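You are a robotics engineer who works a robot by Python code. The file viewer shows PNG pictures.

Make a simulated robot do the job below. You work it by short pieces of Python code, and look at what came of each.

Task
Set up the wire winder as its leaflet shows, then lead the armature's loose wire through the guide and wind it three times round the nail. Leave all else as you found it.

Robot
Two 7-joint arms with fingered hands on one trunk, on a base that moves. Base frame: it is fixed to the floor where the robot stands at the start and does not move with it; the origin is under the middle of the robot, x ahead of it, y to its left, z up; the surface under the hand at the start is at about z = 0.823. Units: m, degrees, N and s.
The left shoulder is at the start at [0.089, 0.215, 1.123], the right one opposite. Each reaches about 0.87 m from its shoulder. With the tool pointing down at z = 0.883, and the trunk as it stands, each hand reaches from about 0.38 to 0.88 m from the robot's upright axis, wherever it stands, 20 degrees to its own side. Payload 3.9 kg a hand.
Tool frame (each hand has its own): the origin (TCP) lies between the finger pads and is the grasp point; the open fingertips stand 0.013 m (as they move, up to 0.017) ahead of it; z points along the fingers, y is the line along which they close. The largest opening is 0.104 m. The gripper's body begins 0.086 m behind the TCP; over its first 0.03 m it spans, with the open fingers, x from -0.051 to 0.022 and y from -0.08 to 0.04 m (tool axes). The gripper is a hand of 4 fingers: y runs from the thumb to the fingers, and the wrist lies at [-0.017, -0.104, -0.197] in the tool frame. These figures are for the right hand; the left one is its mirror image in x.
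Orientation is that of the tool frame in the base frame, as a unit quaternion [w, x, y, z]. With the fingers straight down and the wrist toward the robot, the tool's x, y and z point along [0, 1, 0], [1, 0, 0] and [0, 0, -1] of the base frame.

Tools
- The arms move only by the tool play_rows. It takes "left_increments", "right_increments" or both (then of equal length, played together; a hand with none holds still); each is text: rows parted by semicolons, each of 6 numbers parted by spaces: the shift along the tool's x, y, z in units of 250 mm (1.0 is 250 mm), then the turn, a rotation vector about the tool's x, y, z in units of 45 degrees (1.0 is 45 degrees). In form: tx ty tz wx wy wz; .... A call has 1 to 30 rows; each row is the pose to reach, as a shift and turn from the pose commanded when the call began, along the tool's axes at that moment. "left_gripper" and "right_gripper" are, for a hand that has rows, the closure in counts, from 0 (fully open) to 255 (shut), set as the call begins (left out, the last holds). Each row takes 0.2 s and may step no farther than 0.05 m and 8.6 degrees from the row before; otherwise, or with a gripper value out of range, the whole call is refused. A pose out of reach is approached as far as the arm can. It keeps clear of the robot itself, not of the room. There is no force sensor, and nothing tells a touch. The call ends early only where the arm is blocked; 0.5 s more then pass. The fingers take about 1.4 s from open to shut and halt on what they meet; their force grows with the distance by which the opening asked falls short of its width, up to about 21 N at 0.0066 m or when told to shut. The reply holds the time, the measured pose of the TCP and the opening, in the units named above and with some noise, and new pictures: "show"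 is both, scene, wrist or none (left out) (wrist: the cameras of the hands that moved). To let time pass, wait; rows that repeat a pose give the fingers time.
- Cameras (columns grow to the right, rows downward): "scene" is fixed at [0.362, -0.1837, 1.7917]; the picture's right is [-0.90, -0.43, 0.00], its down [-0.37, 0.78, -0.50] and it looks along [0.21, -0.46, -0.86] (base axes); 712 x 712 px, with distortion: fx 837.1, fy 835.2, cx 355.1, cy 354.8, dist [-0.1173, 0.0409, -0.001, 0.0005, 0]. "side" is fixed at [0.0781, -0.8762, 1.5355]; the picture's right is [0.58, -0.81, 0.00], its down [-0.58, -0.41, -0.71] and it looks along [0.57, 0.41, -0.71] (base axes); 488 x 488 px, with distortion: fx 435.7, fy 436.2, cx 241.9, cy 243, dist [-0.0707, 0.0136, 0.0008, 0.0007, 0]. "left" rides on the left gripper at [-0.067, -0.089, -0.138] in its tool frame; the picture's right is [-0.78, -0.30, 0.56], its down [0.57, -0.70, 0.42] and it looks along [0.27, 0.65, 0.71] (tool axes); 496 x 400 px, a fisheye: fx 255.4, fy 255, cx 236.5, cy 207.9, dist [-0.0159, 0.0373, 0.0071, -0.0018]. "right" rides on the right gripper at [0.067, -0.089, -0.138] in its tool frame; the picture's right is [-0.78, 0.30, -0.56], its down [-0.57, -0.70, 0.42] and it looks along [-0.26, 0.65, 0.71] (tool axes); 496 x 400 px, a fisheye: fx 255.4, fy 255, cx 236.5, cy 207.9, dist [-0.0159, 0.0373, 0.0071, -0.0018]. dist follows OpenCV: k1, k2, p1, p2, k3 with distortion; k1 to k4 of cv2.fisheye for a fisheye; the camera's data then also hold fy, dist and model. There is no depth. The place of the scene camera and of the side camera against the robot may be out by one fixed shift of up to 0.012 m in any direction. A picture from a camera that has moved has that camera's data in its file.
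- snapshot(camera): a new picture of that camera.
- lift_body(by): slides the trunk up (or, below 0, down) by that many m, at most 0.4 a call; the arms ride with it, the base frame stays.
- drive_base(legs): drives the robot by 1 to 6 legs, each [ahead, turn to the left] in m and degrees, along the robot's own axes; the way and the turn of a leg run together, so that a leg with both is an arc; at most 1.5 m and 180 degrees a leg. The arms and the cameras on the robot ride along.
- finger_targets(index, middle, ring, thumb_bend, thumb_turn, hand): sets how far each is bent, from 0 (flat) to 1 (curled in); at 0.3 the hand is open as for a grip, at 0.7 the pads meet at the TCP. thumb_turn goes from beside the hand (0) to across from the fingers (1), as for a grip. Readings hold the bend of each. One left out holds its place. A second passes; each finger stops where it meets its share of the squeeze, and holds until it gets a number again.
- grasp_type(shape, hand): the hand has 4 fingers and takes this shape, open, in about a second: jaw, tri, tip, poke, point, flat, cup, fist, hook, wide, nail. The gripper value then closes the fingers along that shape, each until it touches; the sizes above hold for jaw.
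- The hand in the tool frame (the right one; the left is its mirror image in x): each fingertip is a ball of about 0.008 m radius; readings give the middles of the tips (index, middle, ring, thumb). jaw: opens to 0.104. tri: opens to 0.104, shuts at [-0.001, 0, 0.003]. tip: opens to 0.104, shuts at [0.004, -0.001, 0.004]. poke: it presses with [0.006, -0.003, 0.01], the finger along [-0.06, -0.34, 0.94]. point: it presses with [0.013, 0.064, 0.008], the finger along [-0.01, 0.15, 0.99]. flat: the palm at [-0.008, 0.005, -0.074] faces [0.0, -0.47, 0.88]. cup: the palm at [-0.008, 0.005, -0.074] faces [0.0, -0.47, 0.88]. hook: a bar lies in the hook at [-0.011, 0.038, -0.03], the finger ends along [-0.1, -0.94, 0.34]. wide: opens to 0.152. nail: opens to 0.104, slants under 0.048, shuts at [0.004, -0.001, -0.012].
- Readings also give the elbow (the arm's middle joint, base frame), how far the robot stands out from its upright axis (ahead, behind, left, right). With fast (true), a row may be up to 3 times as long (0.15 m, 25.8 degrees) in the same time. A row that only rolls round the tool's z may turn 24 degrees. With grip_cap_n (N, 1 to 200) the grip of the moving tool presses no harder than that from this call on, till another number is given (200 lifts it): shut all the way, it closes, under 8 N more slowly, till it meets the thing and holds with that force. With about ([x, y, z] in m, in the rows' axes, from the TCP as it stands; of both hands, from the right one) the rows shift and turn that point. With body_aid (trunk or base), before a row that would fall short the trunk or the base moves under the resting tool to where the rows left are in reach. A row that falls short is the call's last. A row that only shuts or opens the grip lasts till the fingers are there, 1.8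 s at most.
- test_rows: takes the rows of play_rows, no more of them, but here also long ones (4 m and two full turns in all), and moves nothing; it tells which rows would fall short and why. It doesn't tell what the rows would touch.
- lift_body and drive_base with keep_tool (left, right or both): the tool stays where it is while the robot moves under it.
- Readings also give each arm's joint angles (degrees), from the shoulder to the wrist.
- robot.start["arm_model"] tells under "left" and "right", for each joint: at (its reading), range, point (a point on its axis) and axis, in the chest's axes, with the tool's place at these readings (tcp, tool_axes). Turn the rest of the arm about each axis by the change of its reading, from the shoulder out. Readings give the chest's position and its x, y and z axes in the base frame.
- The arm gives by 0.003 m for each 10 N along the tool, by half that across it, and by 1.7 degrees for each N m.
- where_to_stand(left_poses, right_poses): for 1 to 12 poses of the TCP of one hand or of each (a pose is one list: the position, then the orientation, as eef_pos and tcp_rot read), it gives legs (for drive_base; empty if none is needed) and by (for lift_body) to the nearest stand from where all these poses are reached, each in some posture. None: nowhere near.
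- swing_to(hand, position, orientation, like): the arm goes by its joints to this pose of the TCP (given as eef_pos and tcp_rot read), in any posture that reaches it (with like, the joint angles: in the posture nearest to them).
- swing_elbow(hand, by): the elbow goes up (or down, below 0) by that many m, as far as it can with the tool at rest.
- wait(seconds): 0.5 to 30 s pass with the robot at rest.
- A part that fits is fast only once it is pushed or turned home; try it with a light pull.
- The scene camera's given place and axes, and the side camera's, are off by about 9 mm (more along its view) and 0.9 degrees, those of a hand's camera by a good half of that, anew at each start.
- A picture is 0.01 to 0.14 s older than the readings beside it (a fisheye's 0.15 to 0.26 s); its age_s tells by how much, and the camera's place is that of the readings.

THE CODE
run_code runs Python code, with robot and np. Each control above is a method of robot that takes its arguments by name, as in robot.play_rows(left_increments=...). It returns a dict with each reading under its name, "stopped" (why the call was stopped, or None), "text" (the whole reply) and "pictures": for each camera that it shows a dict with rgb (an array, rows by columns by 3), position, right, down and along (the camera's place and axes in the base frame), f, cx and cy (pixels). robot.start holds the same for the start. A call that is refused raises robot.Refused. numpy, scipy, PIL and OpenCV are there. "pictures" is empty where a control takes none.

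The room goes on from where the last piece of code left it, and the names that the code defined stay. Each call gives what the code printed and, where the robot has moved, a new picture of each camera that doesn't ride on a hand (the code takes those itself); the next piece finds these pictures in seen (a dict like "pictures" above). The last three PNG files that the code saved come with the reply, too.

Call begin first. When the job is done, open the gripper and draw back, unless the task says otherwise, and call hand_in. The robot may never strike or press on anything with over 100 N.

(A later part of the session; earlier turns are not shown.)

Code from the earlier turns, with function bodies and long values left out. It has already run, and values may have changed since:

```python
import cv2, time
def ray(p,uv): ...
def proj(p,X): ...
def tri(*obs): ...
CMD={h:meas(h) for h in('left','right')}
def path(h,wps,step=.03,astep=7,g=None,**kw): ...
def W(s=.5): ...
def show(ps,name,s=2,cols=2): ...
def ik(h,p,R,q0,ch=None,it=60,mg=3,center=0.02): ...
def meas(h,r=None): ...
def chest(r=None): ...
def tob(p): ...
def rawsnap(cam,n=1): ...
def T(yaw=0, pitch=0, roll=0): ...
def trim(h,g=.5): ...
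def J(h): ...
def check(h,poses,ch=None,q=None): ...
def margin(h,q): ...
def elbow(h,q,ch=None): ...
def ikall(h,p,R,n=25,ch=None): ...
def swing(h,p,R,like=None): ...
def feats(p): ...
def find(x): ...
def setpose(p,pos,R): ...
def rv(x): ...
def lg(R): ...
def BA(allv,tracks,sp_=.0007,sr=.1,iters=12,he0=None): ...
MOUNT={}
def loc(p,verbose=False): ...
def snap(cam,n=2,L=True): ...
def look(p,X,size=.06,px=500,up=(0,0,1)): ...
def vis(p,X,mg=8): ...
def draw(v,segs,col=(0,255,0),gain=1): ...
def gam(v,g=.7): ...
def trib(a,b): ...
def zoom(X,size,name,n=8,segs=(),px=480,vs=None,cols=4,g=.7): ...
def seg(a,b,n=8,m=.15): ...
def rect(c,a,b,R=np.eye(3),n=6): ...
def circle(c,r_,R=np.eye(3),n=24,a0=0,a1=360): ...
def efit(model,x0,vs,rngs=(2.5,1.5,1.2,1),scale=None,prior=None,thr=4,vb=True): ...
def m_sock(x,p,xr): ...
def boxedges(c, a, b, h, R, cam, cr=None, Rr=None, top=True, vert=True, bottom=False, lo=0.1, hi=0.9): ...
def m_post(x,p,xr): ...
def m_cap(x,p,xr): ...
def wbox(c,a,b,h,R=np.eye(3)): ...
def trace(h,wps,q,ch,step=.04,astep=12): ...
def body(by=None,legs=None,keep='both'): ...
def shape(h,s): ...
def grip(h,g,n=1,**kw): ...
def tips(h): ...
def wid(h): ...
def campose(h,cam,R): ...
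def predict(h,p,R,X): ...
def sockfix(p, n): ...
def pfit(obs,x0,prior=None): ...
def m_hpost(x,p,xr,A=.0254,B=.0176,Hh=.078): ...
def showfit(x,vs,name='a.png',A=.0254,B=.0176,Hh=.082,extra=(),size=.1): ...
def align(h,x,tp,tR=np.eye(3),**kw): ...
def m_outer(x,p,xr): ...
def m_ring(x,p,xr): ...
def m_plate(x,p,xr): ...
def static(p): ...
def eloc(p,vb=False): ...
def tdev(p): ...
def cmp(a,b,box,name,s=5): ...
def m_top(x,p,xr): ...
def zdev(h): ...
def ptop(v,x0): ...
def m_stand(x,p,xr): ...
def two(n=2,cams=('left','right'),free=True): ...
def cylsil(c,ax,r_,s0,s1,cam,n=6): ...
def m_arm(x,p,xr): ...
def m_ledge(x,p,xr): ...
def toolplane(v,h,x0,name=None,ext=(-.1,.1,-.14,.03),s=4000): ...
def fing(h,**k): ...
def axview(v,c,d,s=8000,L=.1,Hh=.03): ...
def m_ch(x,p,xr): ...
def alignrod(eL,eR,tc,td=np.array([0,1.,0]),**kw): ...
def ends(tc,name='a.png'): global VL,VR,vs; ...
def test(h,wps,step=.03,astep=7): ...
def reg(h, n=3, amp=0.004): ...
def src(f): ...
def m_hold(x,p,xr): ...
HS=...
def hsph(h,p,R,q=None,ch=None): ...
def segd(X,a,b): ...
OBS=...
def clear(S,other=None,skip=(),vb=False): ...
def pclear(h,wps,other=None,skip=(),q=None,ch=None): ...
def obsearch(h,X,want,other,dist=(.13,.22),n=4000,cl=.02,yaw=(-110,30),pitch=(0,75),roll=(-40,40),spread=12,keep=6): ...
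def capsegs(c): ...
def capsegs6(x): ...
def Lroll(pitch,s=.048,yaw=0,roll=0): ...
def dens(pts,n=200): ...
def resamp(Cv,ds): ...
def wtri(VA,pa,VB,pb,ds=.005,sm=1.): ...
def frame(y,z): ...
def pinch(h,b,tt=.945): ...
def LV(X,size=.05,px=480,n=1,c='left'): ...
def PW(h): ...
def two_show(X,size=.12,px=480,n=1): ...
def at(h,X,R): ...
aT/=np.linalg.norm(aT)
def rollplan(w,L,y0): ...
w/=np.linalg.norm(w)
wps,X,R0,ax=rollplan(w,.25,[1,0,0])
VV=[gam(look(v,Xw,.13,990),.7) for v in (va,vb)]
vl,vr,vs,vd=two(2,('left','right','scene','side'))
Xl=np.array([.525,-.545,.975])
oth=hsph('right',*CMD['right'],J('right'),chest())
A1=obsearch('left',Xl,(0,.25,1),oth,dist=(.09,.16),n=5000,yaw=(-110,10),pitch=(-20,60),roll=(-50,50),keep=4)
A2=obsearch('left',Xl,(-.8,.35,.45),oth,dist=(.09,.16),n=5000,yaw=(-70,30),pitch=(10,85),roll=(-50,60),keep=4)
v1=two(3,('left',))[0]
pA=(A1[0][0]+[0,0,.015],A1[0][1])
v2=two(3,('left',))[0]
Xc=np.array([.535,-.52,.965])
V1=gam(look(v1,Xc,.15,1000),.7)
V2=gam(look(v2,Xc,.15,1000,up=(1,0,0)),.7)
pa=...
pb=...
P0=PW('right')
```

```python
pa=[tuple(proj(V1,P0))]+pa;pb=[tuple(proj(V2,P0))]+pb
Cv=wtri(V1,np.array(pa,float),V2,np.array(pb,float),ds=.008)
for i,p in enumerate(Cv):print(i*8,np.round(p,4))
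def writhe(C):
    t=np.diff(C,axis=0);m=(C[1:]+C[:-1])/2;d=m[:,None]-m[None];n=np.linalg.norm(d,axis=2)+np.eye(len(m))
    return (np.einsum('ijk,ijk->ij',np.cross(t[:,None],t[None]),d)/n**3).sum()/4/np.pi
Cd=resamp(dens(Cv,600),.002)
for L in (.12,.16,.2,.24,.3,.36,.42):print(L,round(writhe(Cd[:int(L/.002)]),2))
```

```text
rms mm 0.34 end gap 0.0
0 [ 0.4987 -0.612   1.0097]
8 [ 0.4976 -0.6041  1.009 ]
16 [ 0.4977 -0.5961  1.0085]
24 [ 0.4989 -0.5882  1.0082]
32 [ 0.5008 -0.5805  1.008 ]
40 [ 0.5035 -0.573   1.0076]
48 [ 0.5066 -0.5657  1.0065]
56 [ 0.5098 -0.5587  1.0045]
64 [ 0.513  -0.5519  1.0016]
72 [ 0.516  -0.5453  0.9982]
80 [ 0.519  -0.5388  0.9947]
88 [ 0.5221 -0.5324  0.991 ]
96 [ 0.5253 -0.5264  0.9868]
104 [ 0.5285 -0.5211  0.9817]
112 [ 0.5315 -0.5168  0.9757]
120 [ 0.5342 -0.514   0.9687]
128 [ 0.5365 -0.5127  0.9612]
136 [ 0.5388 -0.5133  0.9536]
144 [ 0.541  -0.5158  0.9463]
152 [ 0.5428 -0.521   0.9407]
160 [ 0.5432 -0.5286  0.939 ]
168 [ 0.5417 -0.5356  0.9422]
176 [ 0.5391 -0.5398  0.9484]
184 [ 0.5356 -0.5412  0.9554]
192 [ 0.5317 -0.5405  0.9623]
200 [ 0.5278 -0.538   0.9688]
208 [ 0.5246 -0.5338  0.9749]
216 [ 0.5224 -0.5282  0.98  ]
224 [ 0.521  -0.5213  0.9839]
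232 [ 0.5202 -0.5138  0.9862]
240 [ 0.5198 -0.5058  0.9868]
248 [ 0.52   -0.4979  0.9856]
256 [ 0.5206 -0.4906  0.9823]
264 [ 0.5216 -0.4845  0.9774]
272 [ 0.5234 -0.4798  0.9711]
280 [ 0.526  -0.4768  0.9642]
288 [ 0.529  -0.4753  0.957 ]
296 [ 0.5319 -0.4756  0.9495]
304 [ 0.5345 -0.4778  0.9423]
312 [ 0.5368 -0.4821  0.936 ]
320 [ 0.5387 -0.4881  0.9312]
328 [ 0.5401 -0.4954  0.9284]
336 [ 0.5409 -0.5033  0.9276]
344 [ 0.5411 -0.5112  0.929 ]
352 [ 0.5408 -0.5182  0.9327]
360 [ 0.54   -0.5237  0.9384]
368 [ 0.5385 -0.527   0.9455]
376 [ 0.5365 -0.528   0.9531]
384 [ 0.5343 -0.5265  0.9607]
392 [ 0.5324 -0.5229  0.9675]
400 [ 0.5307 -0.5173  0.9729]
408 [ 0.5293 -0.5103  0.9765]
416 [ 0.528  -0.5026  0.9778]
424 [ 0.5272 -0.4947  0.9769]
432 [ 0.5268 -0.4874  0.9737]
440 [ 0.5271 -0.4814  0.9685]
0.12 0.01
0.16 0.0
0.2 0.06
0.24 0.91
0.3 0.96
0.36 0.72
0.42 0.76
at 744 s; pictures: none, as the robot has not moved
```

```python
def RR(ph,dx=0,Xp=None): return at('right',(X if Xp is None else Xp)-w*dx,rv(ax*np.radians(ph))@R0)
def sweep(phs,oth,dx=0,Xp=None):
    q=np.array(J('right'));ch=chest();o=[]
    for ph in phs:
        p_,R_=RR(ph,dx,Xp);q,e=ik('right',p_,R_,q,ch,it=30);c=clear(hsph('right',p_,R_,q,ch),oth,('coil',))
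        o.append((ph,round(c[0]*1e3),c[1],round(margin('right',q)),round(e*1e3),round(q[6])))
    return o
for P in [CMD['left'],A2[0],(np.array([.6066,-.4645,1.0217]),T(-25,25,22))]:
    q,e=ik('left',*P,np.array(J('left')),chest(),it=60)
    ol=hsph('left',*P,q,chest())
    print(sweep(range(0,-200,-20),ol));print(sweep(range(0,200,20),ol));print()
print(MOUNT['right'][0],aT,R0.round(2))
```

```text
[(0, 60, 'other', 21, 0, 31), (-20, 53, 'other', 21, 0, 11), (-40, 48, 'other', 21, 0, -11), (-60, 44, 'other', 21, 0, -33), (-80, 37, 'other', 21, 0, -56), (-100, 29, 'other', 21, 0, -77), (-120, 27, 'other', 21, 0, -98), (-140, 31, 'other', 21, 0, -118), (-160, 40, 'other', 21, 0, -137), (-180, 51, 'other', 15, 0, -157)]
[(0, 60, 'other', 21, 0, 31), (20, 69, 'other', 21, 0, 52), (40, 69, 'other', 21, 0, 72), (60, 68, 'other', 21, 0, 92), (80, 66, 'other', 21, 0, 110), (100, 64, 'other', 21, 0, 129), (120, 62, 'other', 21, 0, 147), (140, 60, 'other', 9, 0, 163), (160, 59, 'other', 9, 0, 163), (180, 51, 'other', 3, 0, 169)]

[(0, 64, 'other', 21, 0, 31), (-20, 65, 'other', 21, 0, 11), (-40, 66, 'other', 21, 0, -11), (-60, 66, 'other', 21, 0, -33), (-80, 58, 'other', 21, 0, -56), (-100, 51, 'other', 21, 0, -77), (-120, 40, 'other', 21, 0, -98), (-140, 28, 'other', 21, 0, -118), (-160, 21, 'other', 21, 0, -137), (-180, 19, 'other', 15, 0, -157)]
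[(0, 64, 'other', 21, 0, 31), (20, 62, 'other', 21, 0, 52), (40, 60, 'other', 21, 0, 72), (60, 58, 'other', 21, 0, 92), (80, 56, 'other', 21, 0, 110), (100, 54, 'other', 21, 0, 129), (120, 47, 'other', 21, 0, 147), (140, 35, 'other', 9, 0, 163), (160, 24, 'other', 9, 0, 163), (180, 19, 'other', 3, 0, 169)]

[(0, 86, 'other', 21, 0, 31), (-20, 87, 'other', 21, 0, 11), (-40, 86, 'other', 21, 0, -11), (-60, 77, 'other', 21, 0, -33), (-80, 62, 'other', 21, 0, -56), (-100, 48, 'other', 21, 0, -77), (-120, 37, 'other', 21, 0, -98), (-140, 31, 'other', 21, 0, -118), (-160, 33, 'other', 21, 0, -137), (-180, 41, 'other', 15, 0, -157)]
[(0, 86, 'other', 21, 0, 31), (20, 85, 'other', 21, 0, 52), (40, 83, 'other', 21, 0, 72), (60, 81, 'other', 21, 0, 92), (80, 79, 'other', 21, 0, 110), (100, 76, 'other', 21, 0, 129), (120, 75, 'other', 21, 0, 147), (140, 69, 'other', 9, 0, 163), (160, 54, 'other', 9, 0, 163), (180, 41, 'other', 3, 0, 169)]

[ 0.0686 -0.0915 -0.1395] [0.1064 0.4567 0.8832] [[ 0.01  1.    0.08]
 [ 0.48 -0.08  0.87]
 [ 0.88  0.03 -0.48]]
at 744 s; pictures: none, as the robot has not moved
```

```python
PH=[0];DX=[0.]
def roll(ph,dx=None):
    dx=DX[0] if dx is None else dx
    n=max(1,int(abs(ph-PH[0])/15))
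    path('right',[RR(a,d) for a,d in zip(np.linspace(PH[0],ph,n+1)[1:],np.linspace(DX[0],dx,n+1)[1:])],step=.01,astep=7.6);PH[0]=ph;DX[0]=dx
path('left',[(CMD['left'][0]+[0,0,.03],CMD['left'][1])])
ims=[]
def pic(Xc=Xc,size=.18,px=640,up=(1,0,0)):
    vl,vd=two(2,('left','side'));return [gam(look(vl,Xc,size,px,up=up),.7),gam(look(vd,Xc+[0,-.01,0],.24,px),.7)]
a=[];b=[]
for ph in(-45,-90,-135):
    roll(ph);x=pic();a.append(x[0]);b.append(x[1])
show(a+b,'a.png',1,3)
```

```text
at 750 s; pictures: scene, side, a.png
```

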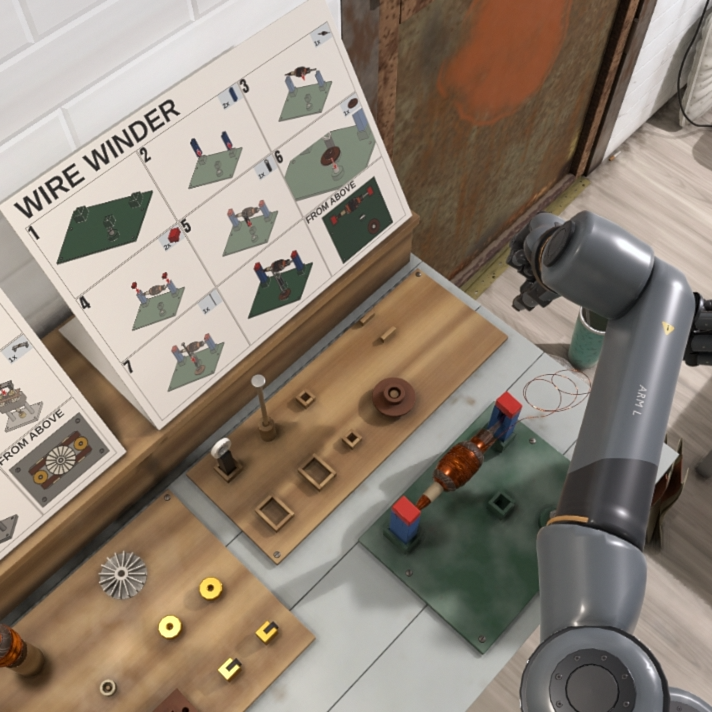

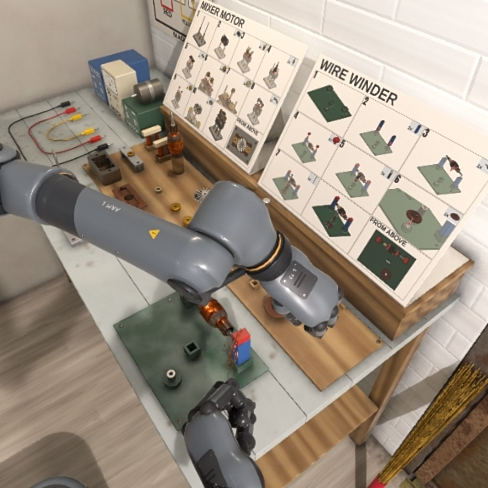

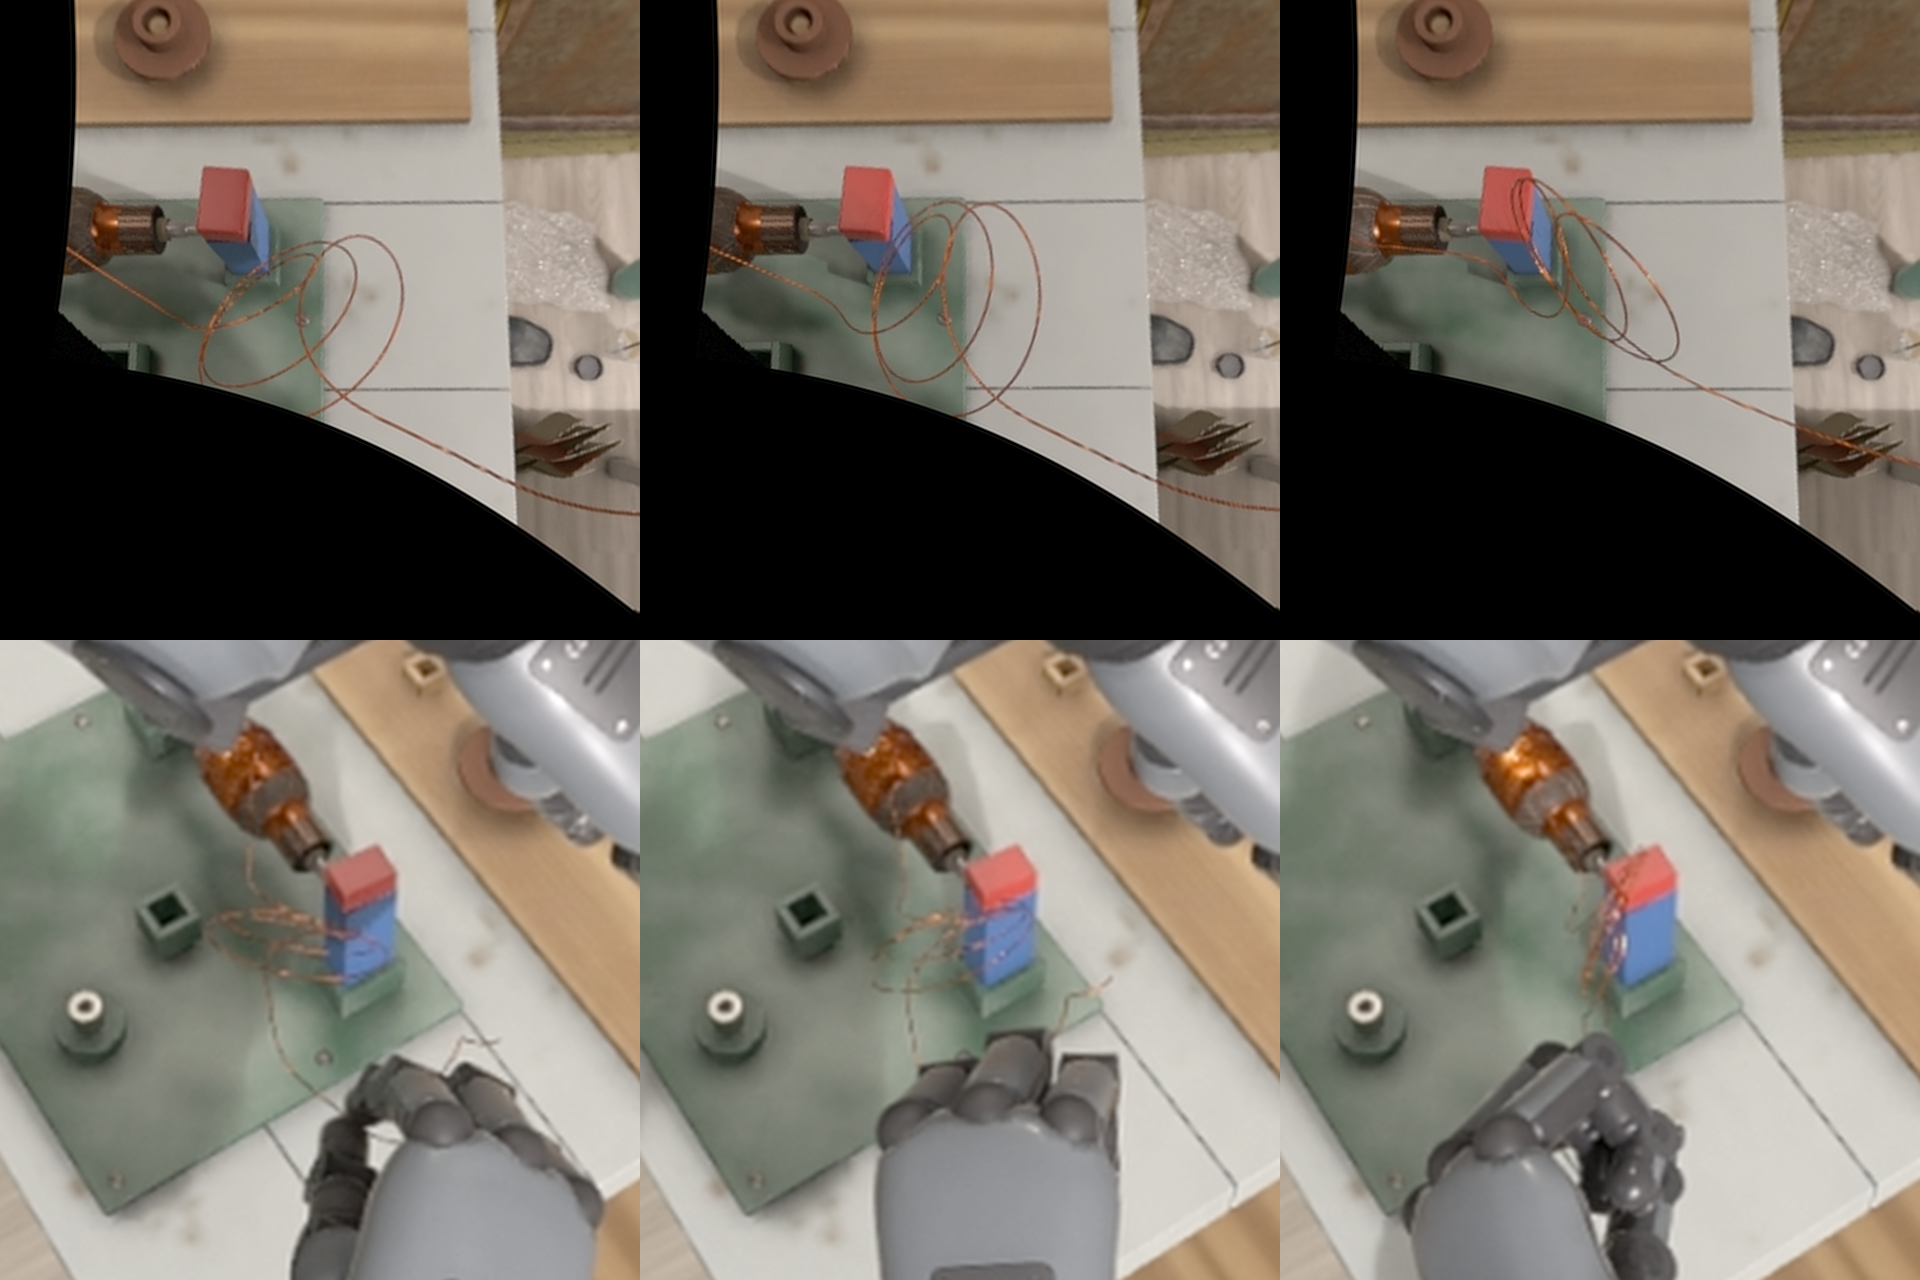

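```python
roll(-180)
v2=two(3,('left',))[0];vd,vs=two(2,('side','scene'))
oth=hsph('right',*CMD['right'],J('right'),chest())
OBS['coil']=([.55,-.49,.97],[.53,-.54,.985],.035)
wp=[(np.array([.65,-.52,1.04]),T(-58,18,30)),(np.array([.615,-.475,1.045]),T(-40,40,38))]
c=pclear('left',wp,oth);print(c)
if c[0]>.012:
    path('left',wp);v1=two(3,('left',))[0]
Xc=np.array([.535,-.52,.975])
V1=gam(look(v1,Xc,.17,1000),.7);V2=gam(look(v2,Xc,.17,1000,up=(1,0,0)),.7)
show([V1,V2],'a.png',1,2);show([gam(look(v,Xc,.3,800),.7) for v in(vd,vs)],'b.png',1,2)
```

```text
(np.float64(0.025), 'coil', 'margin', 40, 'err', np.float64(0.0), array([ 42.,  21., -63.,  95., -35., -62.,  55.]))
at 754 s; pictures: scene, side, a.png, b.png
```

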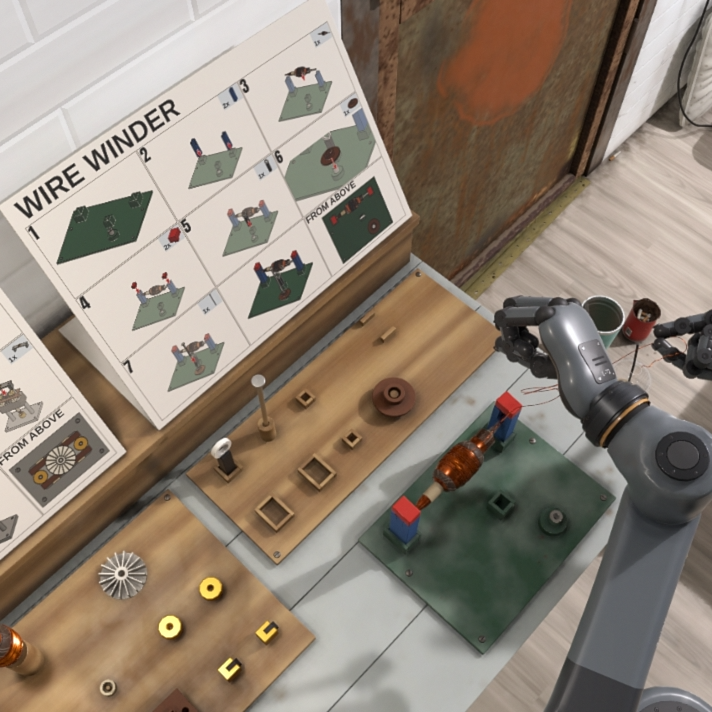

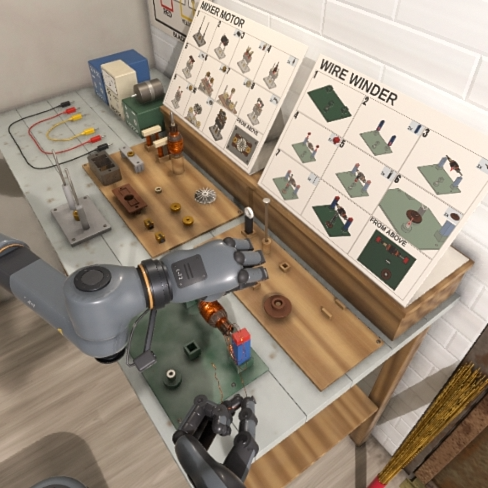

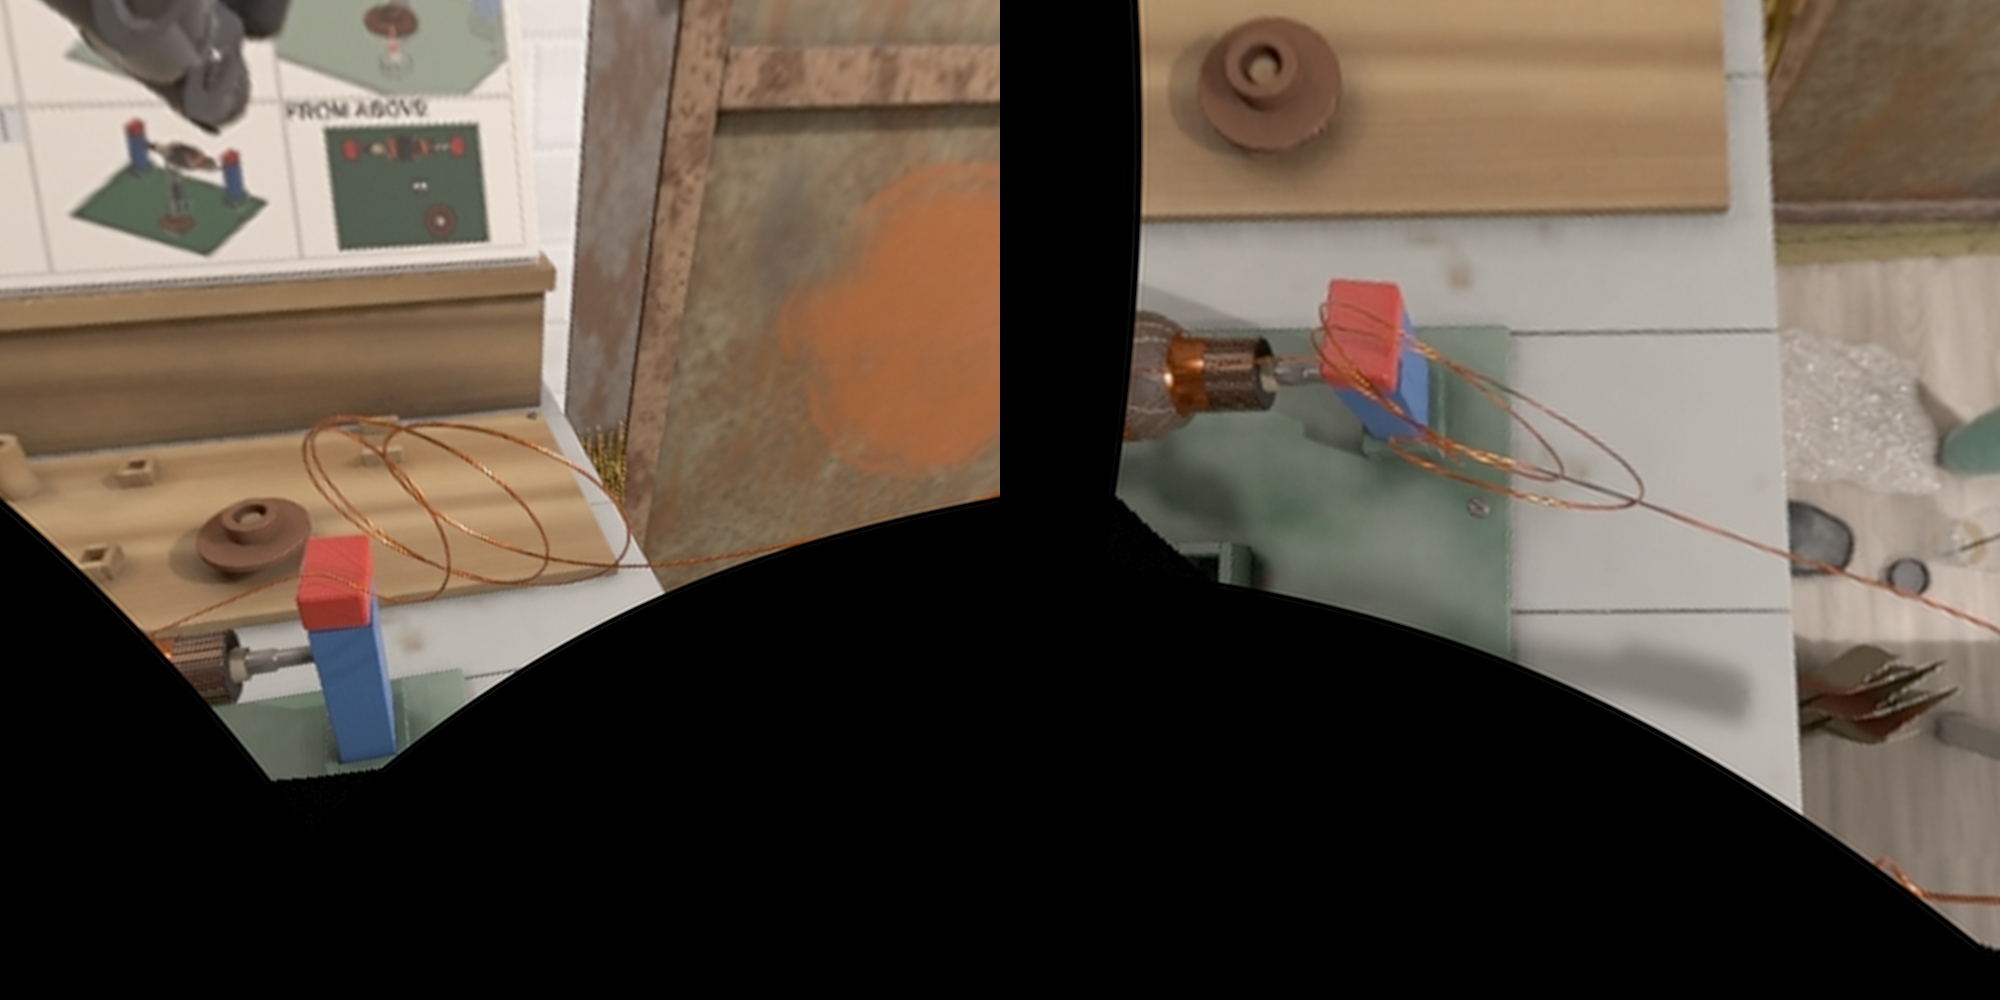

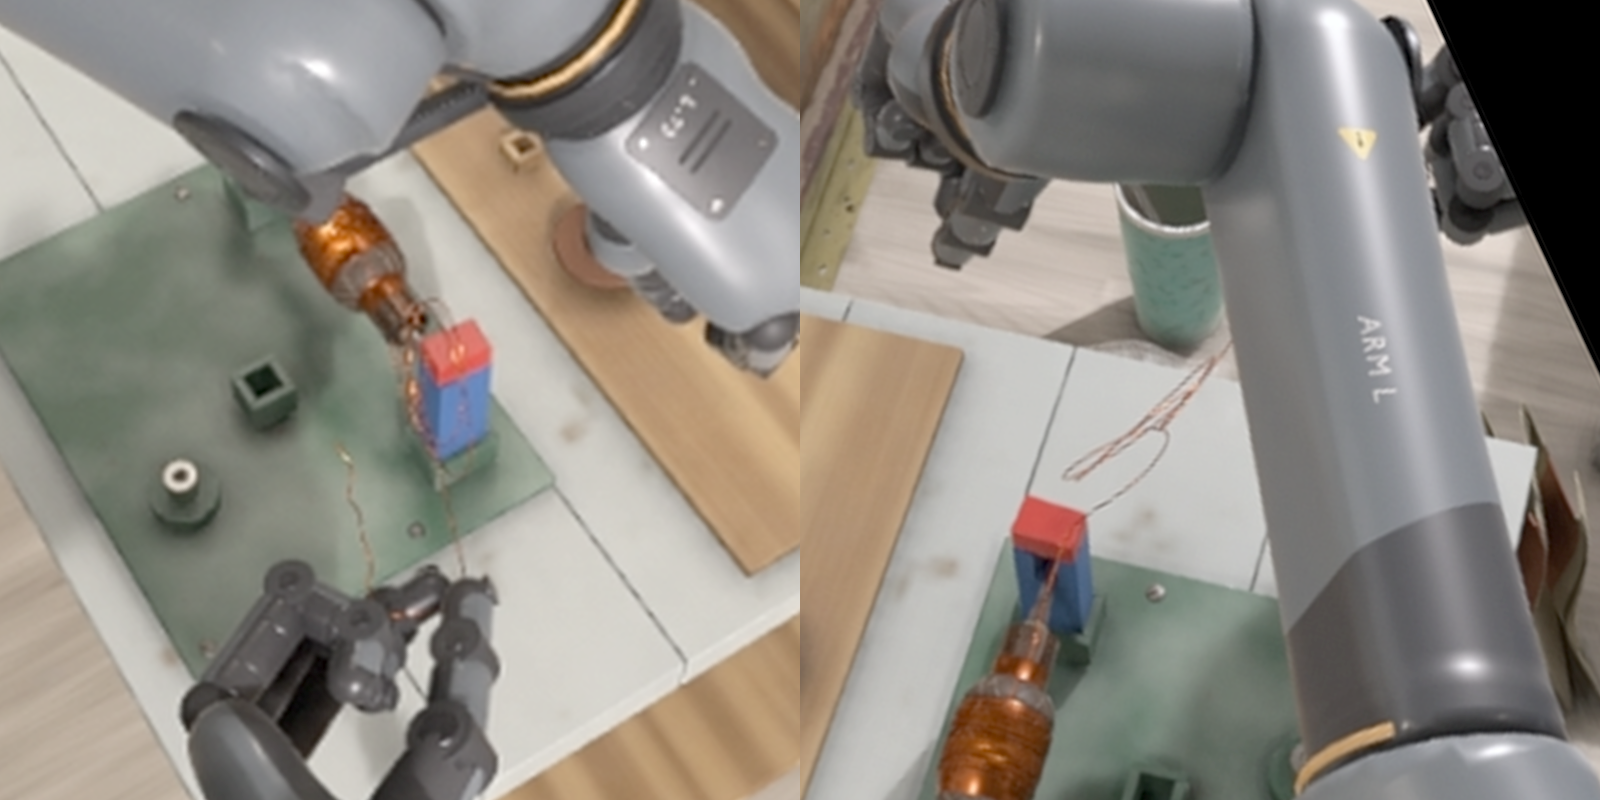

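```python
def epi(VA,pts,VB,poly):
    B=dens(np.array(poly,float),800);db=ray(VB,B);b=VB['position']-VA['position'];o=[]
    for p in pts:
        da=ray(VA,np.array([p],float)).reshape(3);n=np.cross(da,b);s=db@n
        k=np.where(s[1:]*s[:-1]<0)[0];r=[tri((VA,np.array(p,float)),(VB,B[i]))[0] for i in k]
        print(p,[(tuple(B[i].round().astype(int).tolist()),np.round(x,4).tolist()) for i,x in zip(k,r)]);o.append(r)
    return o
loopA=[(500,470),(450,447),(400,415),(360,385),(330,355),(316,335),(325,326),(360,331),(410,346),(460,368),(510,395),(545,440),(562,470)]
loopB=[(560,480),(500,465),(450,440),(400,410),(360,380),(335,350),(321,320),(327,304),(360,309),(410,335),(470,366),(540,400),(600,445),(635,480),(641,497)]
print('A');_=epi(V1,[(380,539),(345,512),(320,483),(305,455),(305,437),(318,422),(345,417),(380,420),(420,432)],V2,loopB)
print('B');_=epi(V1,[(355,512),(330,482),(315,455),(318,435),(335,425),(360,433),(390,456)],V2,loopA)
print(HS.round(3))
print(tips('left').round(4))
```

```text
A
(380, 539) [((396, 407), [0.5574, -0.4982, 0.9514]), ((404, 332), [0.5802, -0.4971, 0.9328])]
(345, 512) [((359, 379), [0.5619, -0.4916, 0.9562]), ((364, 311), [0.5819, -0.4894, 0.9415])]
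(320, 483) [((332, 345), [0.5674, -0.4869, 0.9606]), ((333, 301), [0.5798, -0.4851, 0.9524])]
(305, 455) []
(305, 437) []
(318, 422) [((322, 329), [0.5648, -0.4892, 0.9768]), ((323, 311), [0.5689, -0.4887, 0.9746])]
(345, 417) [((349, 368), [0.5561, -0.4952, 0.982]), ((353, 306), [0.5697, -0.4941, 0.9747])]
(380, 420) [((384, 399), [0.5501, -0.5015, 0.984]), ((392, 325), [0.5658, -0.5012, 0.9754])]
(420, 432) [((425, 426), [0.546, -0.5081, 0.9832]), ((436, 349), [0.5619, -0.5088, 0.974])]
B
(355, 512) [((369, 392), [0.5585, -0.494, 0.9584]), ((373, 336), [0.5744, -0.4925, 0.9467])]
(330, 482) [((341, 365), [0.5623, -0.4896, 0.964]), ((343, 325), [0.5729, -0.4883, 0.957])]
(315, 455) [((322, 348), [0.5636, -0.4876, 0.97]), ((323, 327), [0.5687, -0.4868, 0.967])]
(318, 435) [((323, 349), [0.5616, -0.4892, 0.9757]), ((323, 327), [0.5665, -0.4884, 0.9729])]
(335, 425) [((339, 364), [0.5575, -0.4931, 0.9798]), ((342, 325), [0.5662, -0.4922, 0.975])]
(360, 433) [((365, 390), [0.5529, -0.4976, 0.9802]), ((370, 334), [0.565, -0.4969, 0.9734])]
(390, 456) [((397, 413), [0.5497, -0.5025, 0.9766]), ((405, 344), [0.5653, -0.5023, 0.967])]
[[ 0.     0.     0.     0.022]
 [-0.01   0.03  -0.03   0.033]
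 [ 0.    -0.03  -0.04   0.025]
 [-0.012  0.    -0.07   0.045]
 [-0.014 -0.03  -0.11   0.05 ]
 [-0.016 -0.065 -0.15   0.045]
 [-0.017 -0.104 -0.197  0.062]
 [ 0.067 -0.089 -0.138  0.028]]
[[-0.0083  0.0108  0.0043]
 [ 0.0106 -0.0036 -0.0456]
 [ 0.0306 -0.0071 -0.0538]
 [-0.0072 -0.0108  0.0041]]
at 754 s; pictures: none, as the robot has not moved
```

```python
Kc=np.array([.562,-.494,.969]);ch=chest()
SW=[];q=np.array(J('right'))
for ph in range(-180,171,20):
    p_,R_=RR(ph,0);q,e=ik('right',p_,R_,q,ch,it=30);SW.append(hsph('right',p_,R_,q,ch))
SW=np.vstack(SW)
for yaw in(-20,-30):
  for pit in(0,15):
    for rl in(-15,-30,-45):
        P=at('left',Kc,T(yaw,pit,rl));q,e=ik('left',*P,np.array(J('left')),ch,it=80)
        c=clear(hsph('left',*P,q,ch),SW,('coil',))
        print(yaw,pit,rl,np.round(P[1][:,1],2),np.round(P[1][:,2],2),round(c[0],3),c[1],np.round(q),round(margin('left',q)),round(e,4))
```

```text
-20 0 -15 [ 0.94 -0.34  0.  ] [-0.09 -0.24 -0.97] 0.022 postR [ 42.  18. -45.  98.  29. -73.  48.] 41 0.0
-20 0 -30 [ 0.94 -0.34  0.  ] [-0.17 -0.47 -0.87] 0.02 postR [ 38.  21. -41.  99.  40. -63.  47.] 44 0.0
-20 0 -45 [ 0.94 -0.34  0.  ] [-0.24 -0.66 -0.71] 0.019 postR [ 35.  25. -40.  98.  55. -51.  45.] 46 0.0
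-20 15 -15 [ 0.91 -0.33  0.26] [ 0.15 -0.33 -0.93] 0.022 postR [ 35.  22. -49. 104.  14. -59.  52.] 40 0.0
-20 15 -30 [ 0.91 -0.33  0.26] [ 0.04 -0.55 -0.84] 0.02 postR [ 33.  28. -48. 104.  28. -45.  52.] 40 0.0
-20 15 -45 [ 0.91 -0.33  0.26] [-0.07 -0.73 -0.68] 0.019 postR [ 36.  35. -52. 101.  47. -27.  51.] 43 0.0
-30 0 -15 [ 0.87 -0.5   0.  ] [-0.13 -0.22 -0.97] 0.022 postR [ 45.  21. -46.  97.  40. -69.  38.] 44 0.0
-30 0 -30 [ 0.87 -0.5   0.  ] [-0.25 -0.43 -0.87] 0.02 postR [ 43.  24. -43.  95.  55. -60.  36.] 47 0.0
-30 0 -45 [ 0.87 -0.5   0.  ] [-0.35 -0.61 -0.71] 0.019 postR [ 42.  27. -41.  91.  72. -52.  30.] 50 0.0
-30 15 -15 [ 0.84 -0.48  0.26] [ 0.09 -0.35 -0.93] 0.022 postR [ 39.  27. -51. 104.  28. -52.  43.] 40 0.0
-30 15 -30 [ 0.84 -0.48  0.26] [-0.06 -0.55 -0.84] 0.02 postR [ 40.  33. -51. 102.  48. -39.  40.] 42 0.0
-30 15 -45 [ 0.84 -0.48  0.26] [-0.2  -0.7  -0.68] 0.019 postR [ 48.  40. -59.  97.  82. -23.  26.] 47 0.0
at 754 s; pictures: none, as the robot has not moved
```

```python
RL=T(-28,10,-30);zL=RL[:,2]
pinch('left',.645)
wp=[at('left',Kc-zL*.07,RL),at('left',Kc-zL*.03,RL)]
print(pclear('left',wp,oth,skip=('coil',)))
path('left',wp)
def quad(Xq,size=.1,px=700,cams=('left','right','side','scene'),name='a.png',marks=()):
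    vs=two(2,cams);o=[]
    for v,c in zip(vs,cams):
        V=gam(look(v,Xq,size*(1.5 if c in('side','scene') else 1),px),.7);V['rgb']=np.ascontiguousarray(V['rgb'])
        for m in marks:
            u=proj(V,np.array(m,float));cv2.drawMarker(V['rgb'],(int(u[0]),int(u[1])),(0,255,255),cv2.MARKER_CROSS,9,1)
        o.append(V)
    show(o,name,1,2);return o
Q=quad(Kc,marks=[Kc,PW('left')])
```

```text
pinch 0.645 [-0.0082  0.0158  0.0037] [-0.0065 -0.0179  0.0041] [0.64, 0.93, 0.95, 0.64, 0.97]
(np.float64(0.044), 'postR', 'margin', 35, 'err', np.float64(0.0), array([ 41.,  33., -45., 104.,  51., -49.,  40.]))
at 757 s; pictures: scene, side, a.png
```

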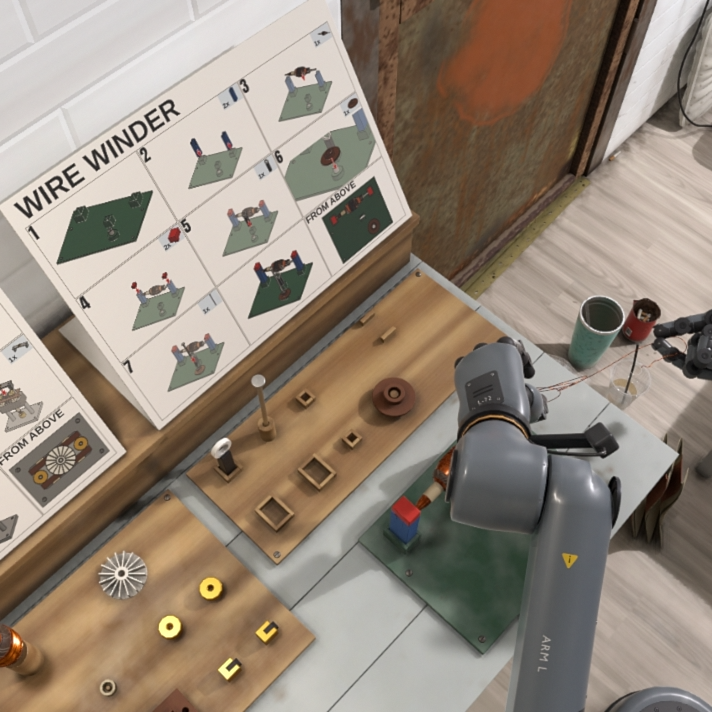

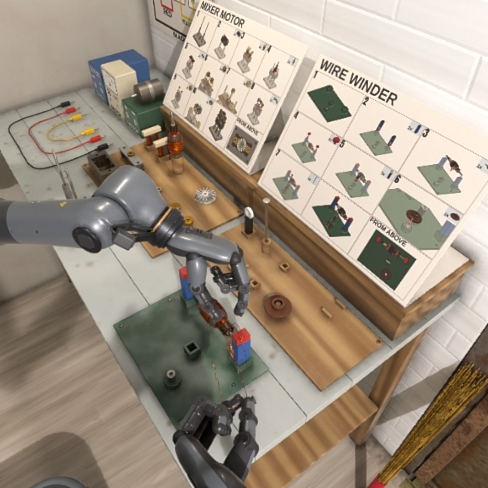

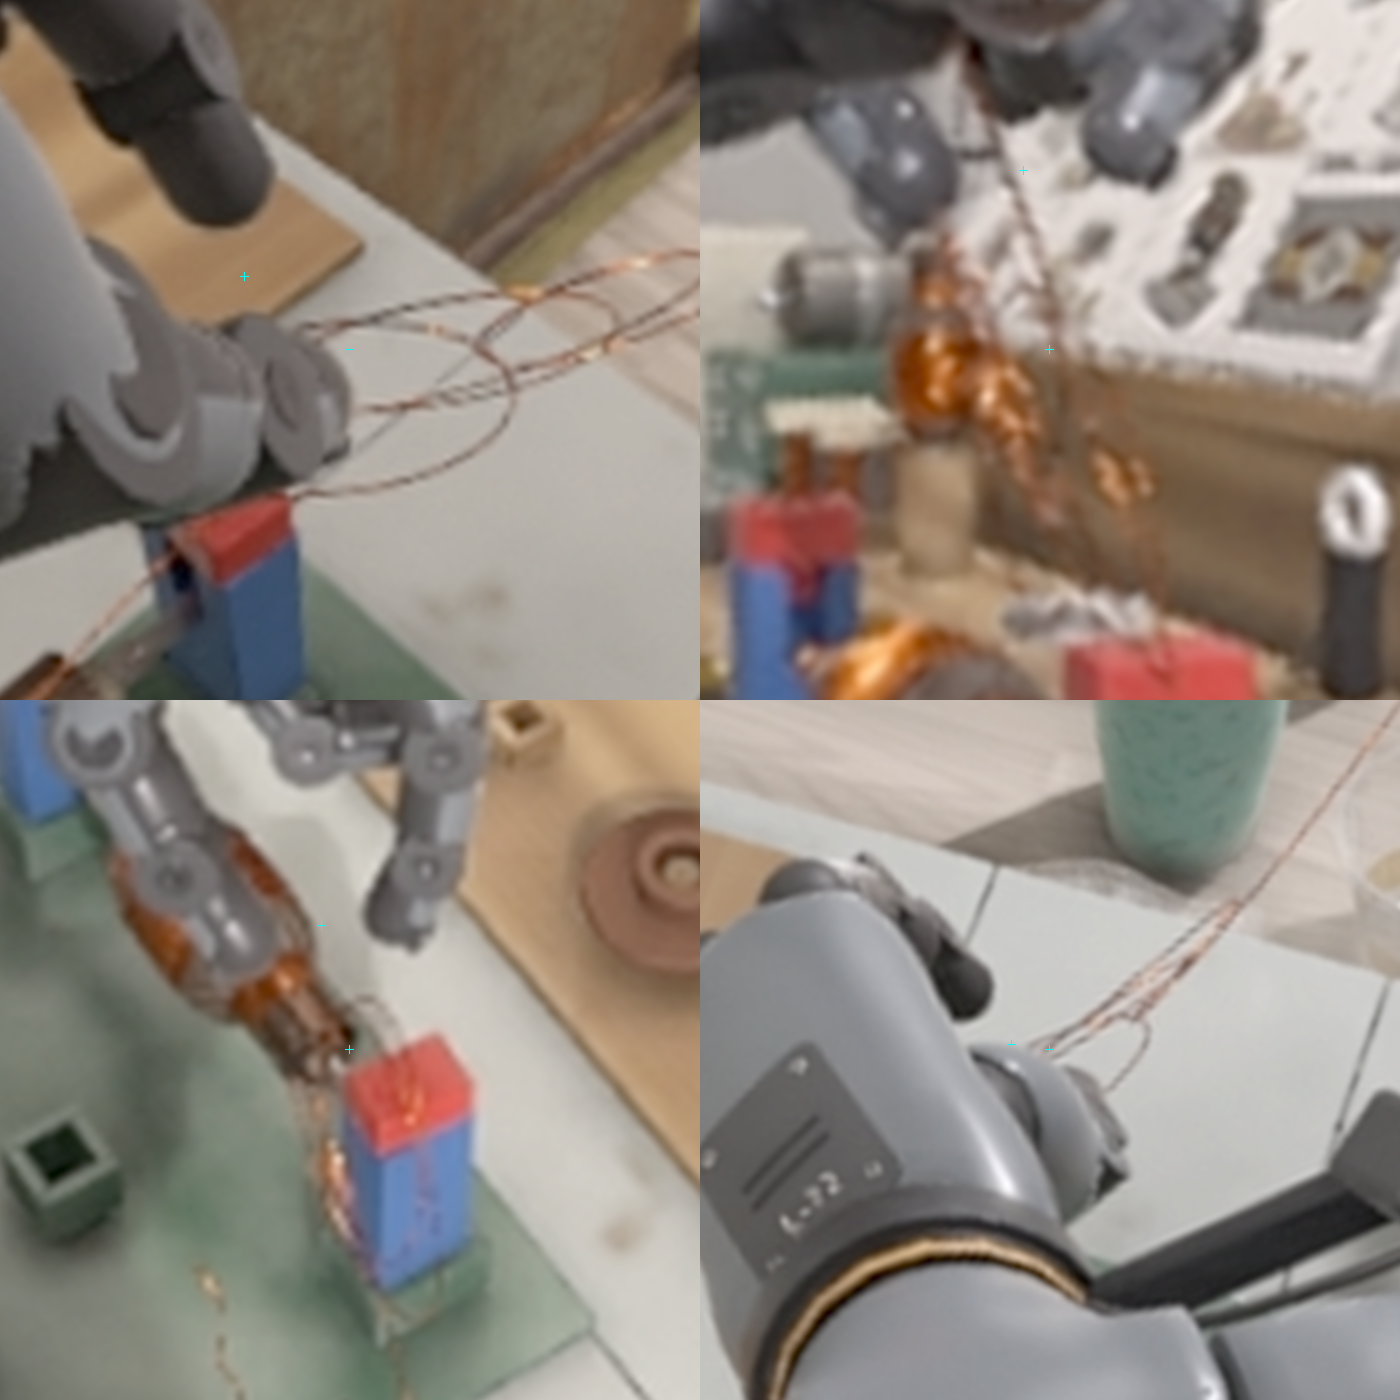

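```python
path('left',[at('left',Kc+zL*.001,RL)],step=.008)
Q=quad(Kc,marks=[Kc,PW('left')])
```

```text
at 759 s; pictures: scene, side, a.png
```

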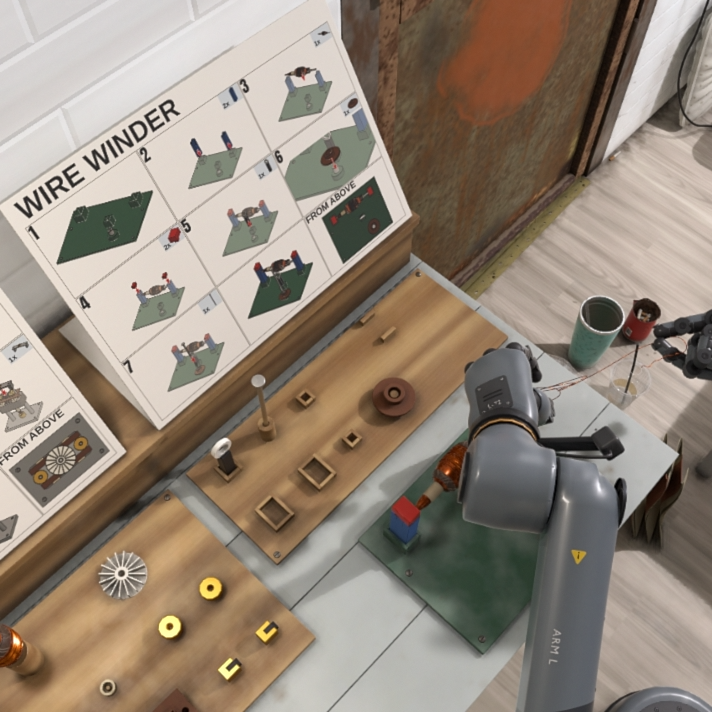

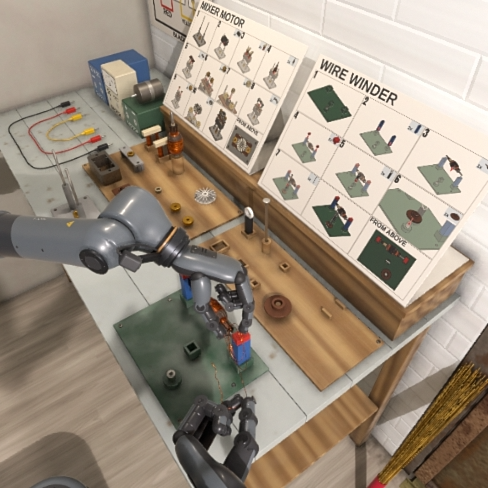

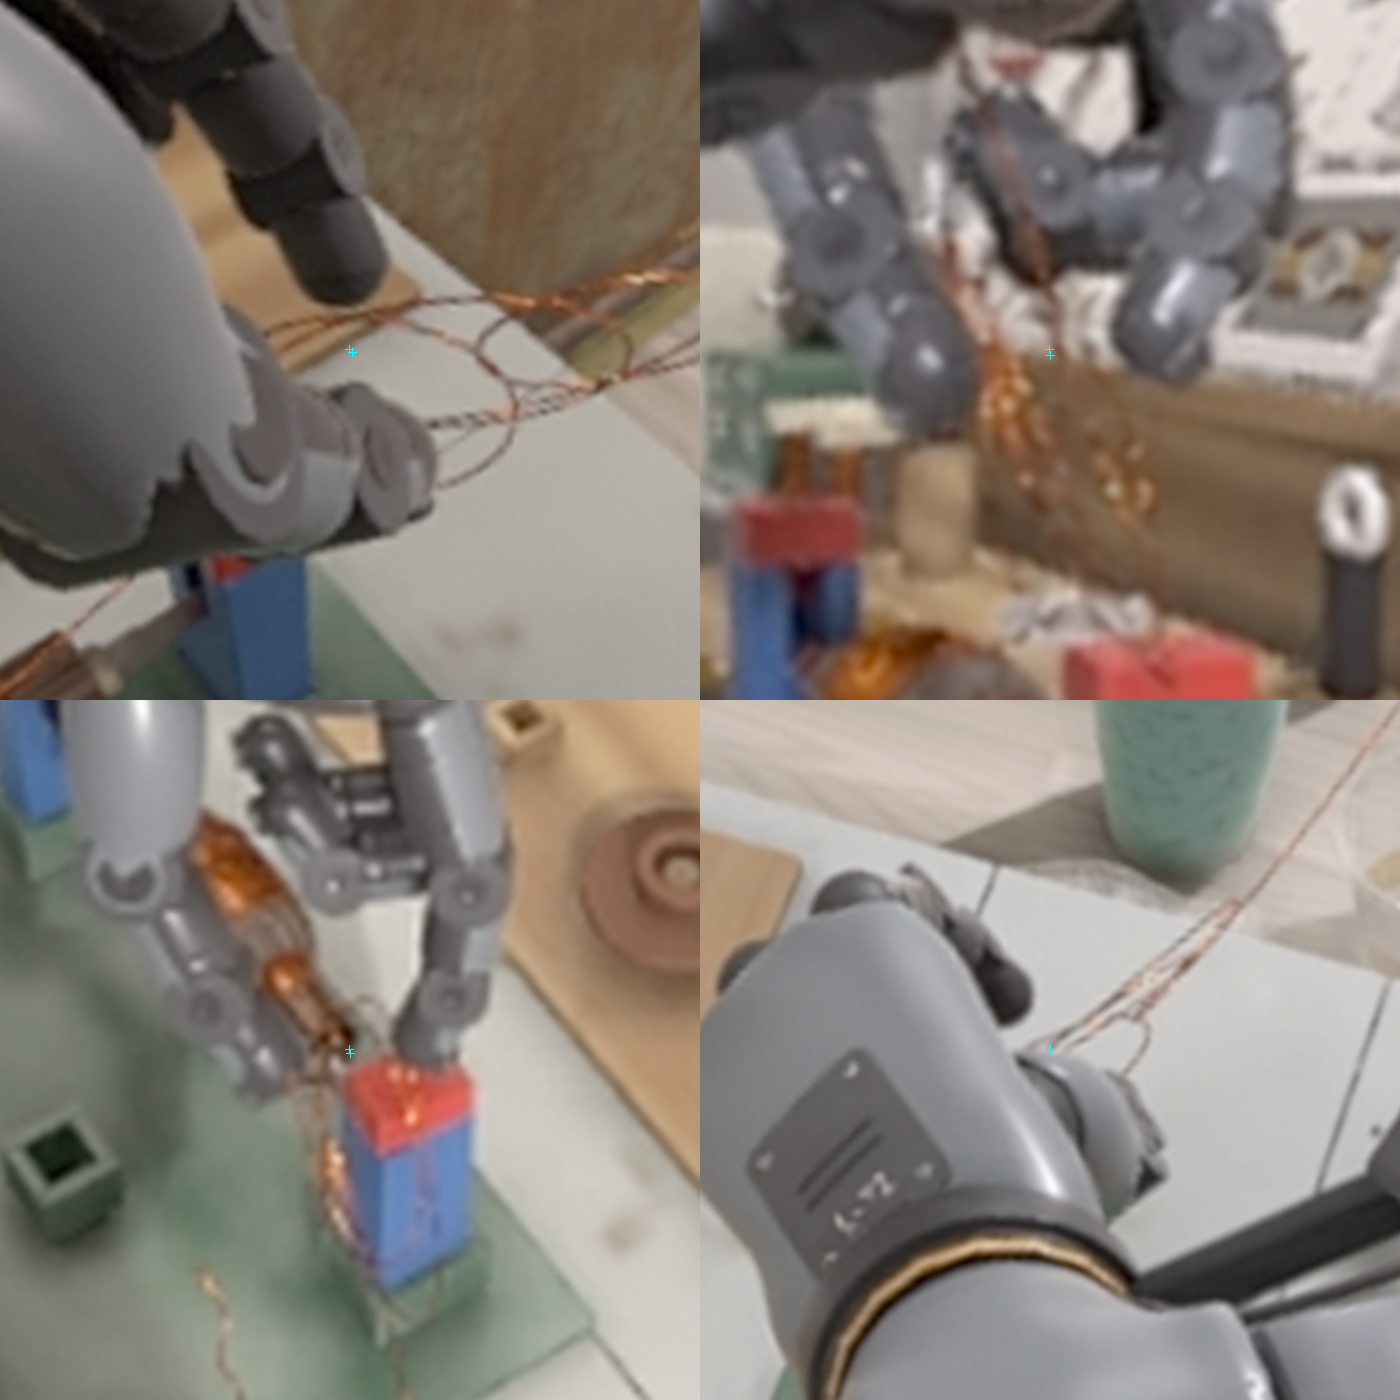

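```python
pinch('left',.69);pinch('left',.715)
Xq=np.array([.54,-.53,.975])
def pic2(Xq=Xq,size=.16,px=640):
    vl,vs=two(2,('left','scene'));return [gam(look(vl,Xq,size,px),.7),gam(look(vs,Xq,size*1.3,px),.7)]
a=[];b=[]
for ph,dx in((-180,0),(-120,.003),(-60,.008)):
    if ph!=PH[0]:roll(ph,dx)
    x=pic2();a.append(x[0]);b.append(x[1])
show(a+b,'a.png',1,3)
```

```text
pinch 0.69 [-0.0079  0.0103  0.0039] [-0.0066 -0.0111  0.0036] [0.69, 0.93, 0.95, 0.69, 0.97]
pinch 0.715 [-0.0069  0.0061  0.0022] [-0.0069 -0.0085  0.0035] [0.71, 0.93, 0.95, 0.71, 0.97]
at 767 s; pictures: scene, side, a.png
```

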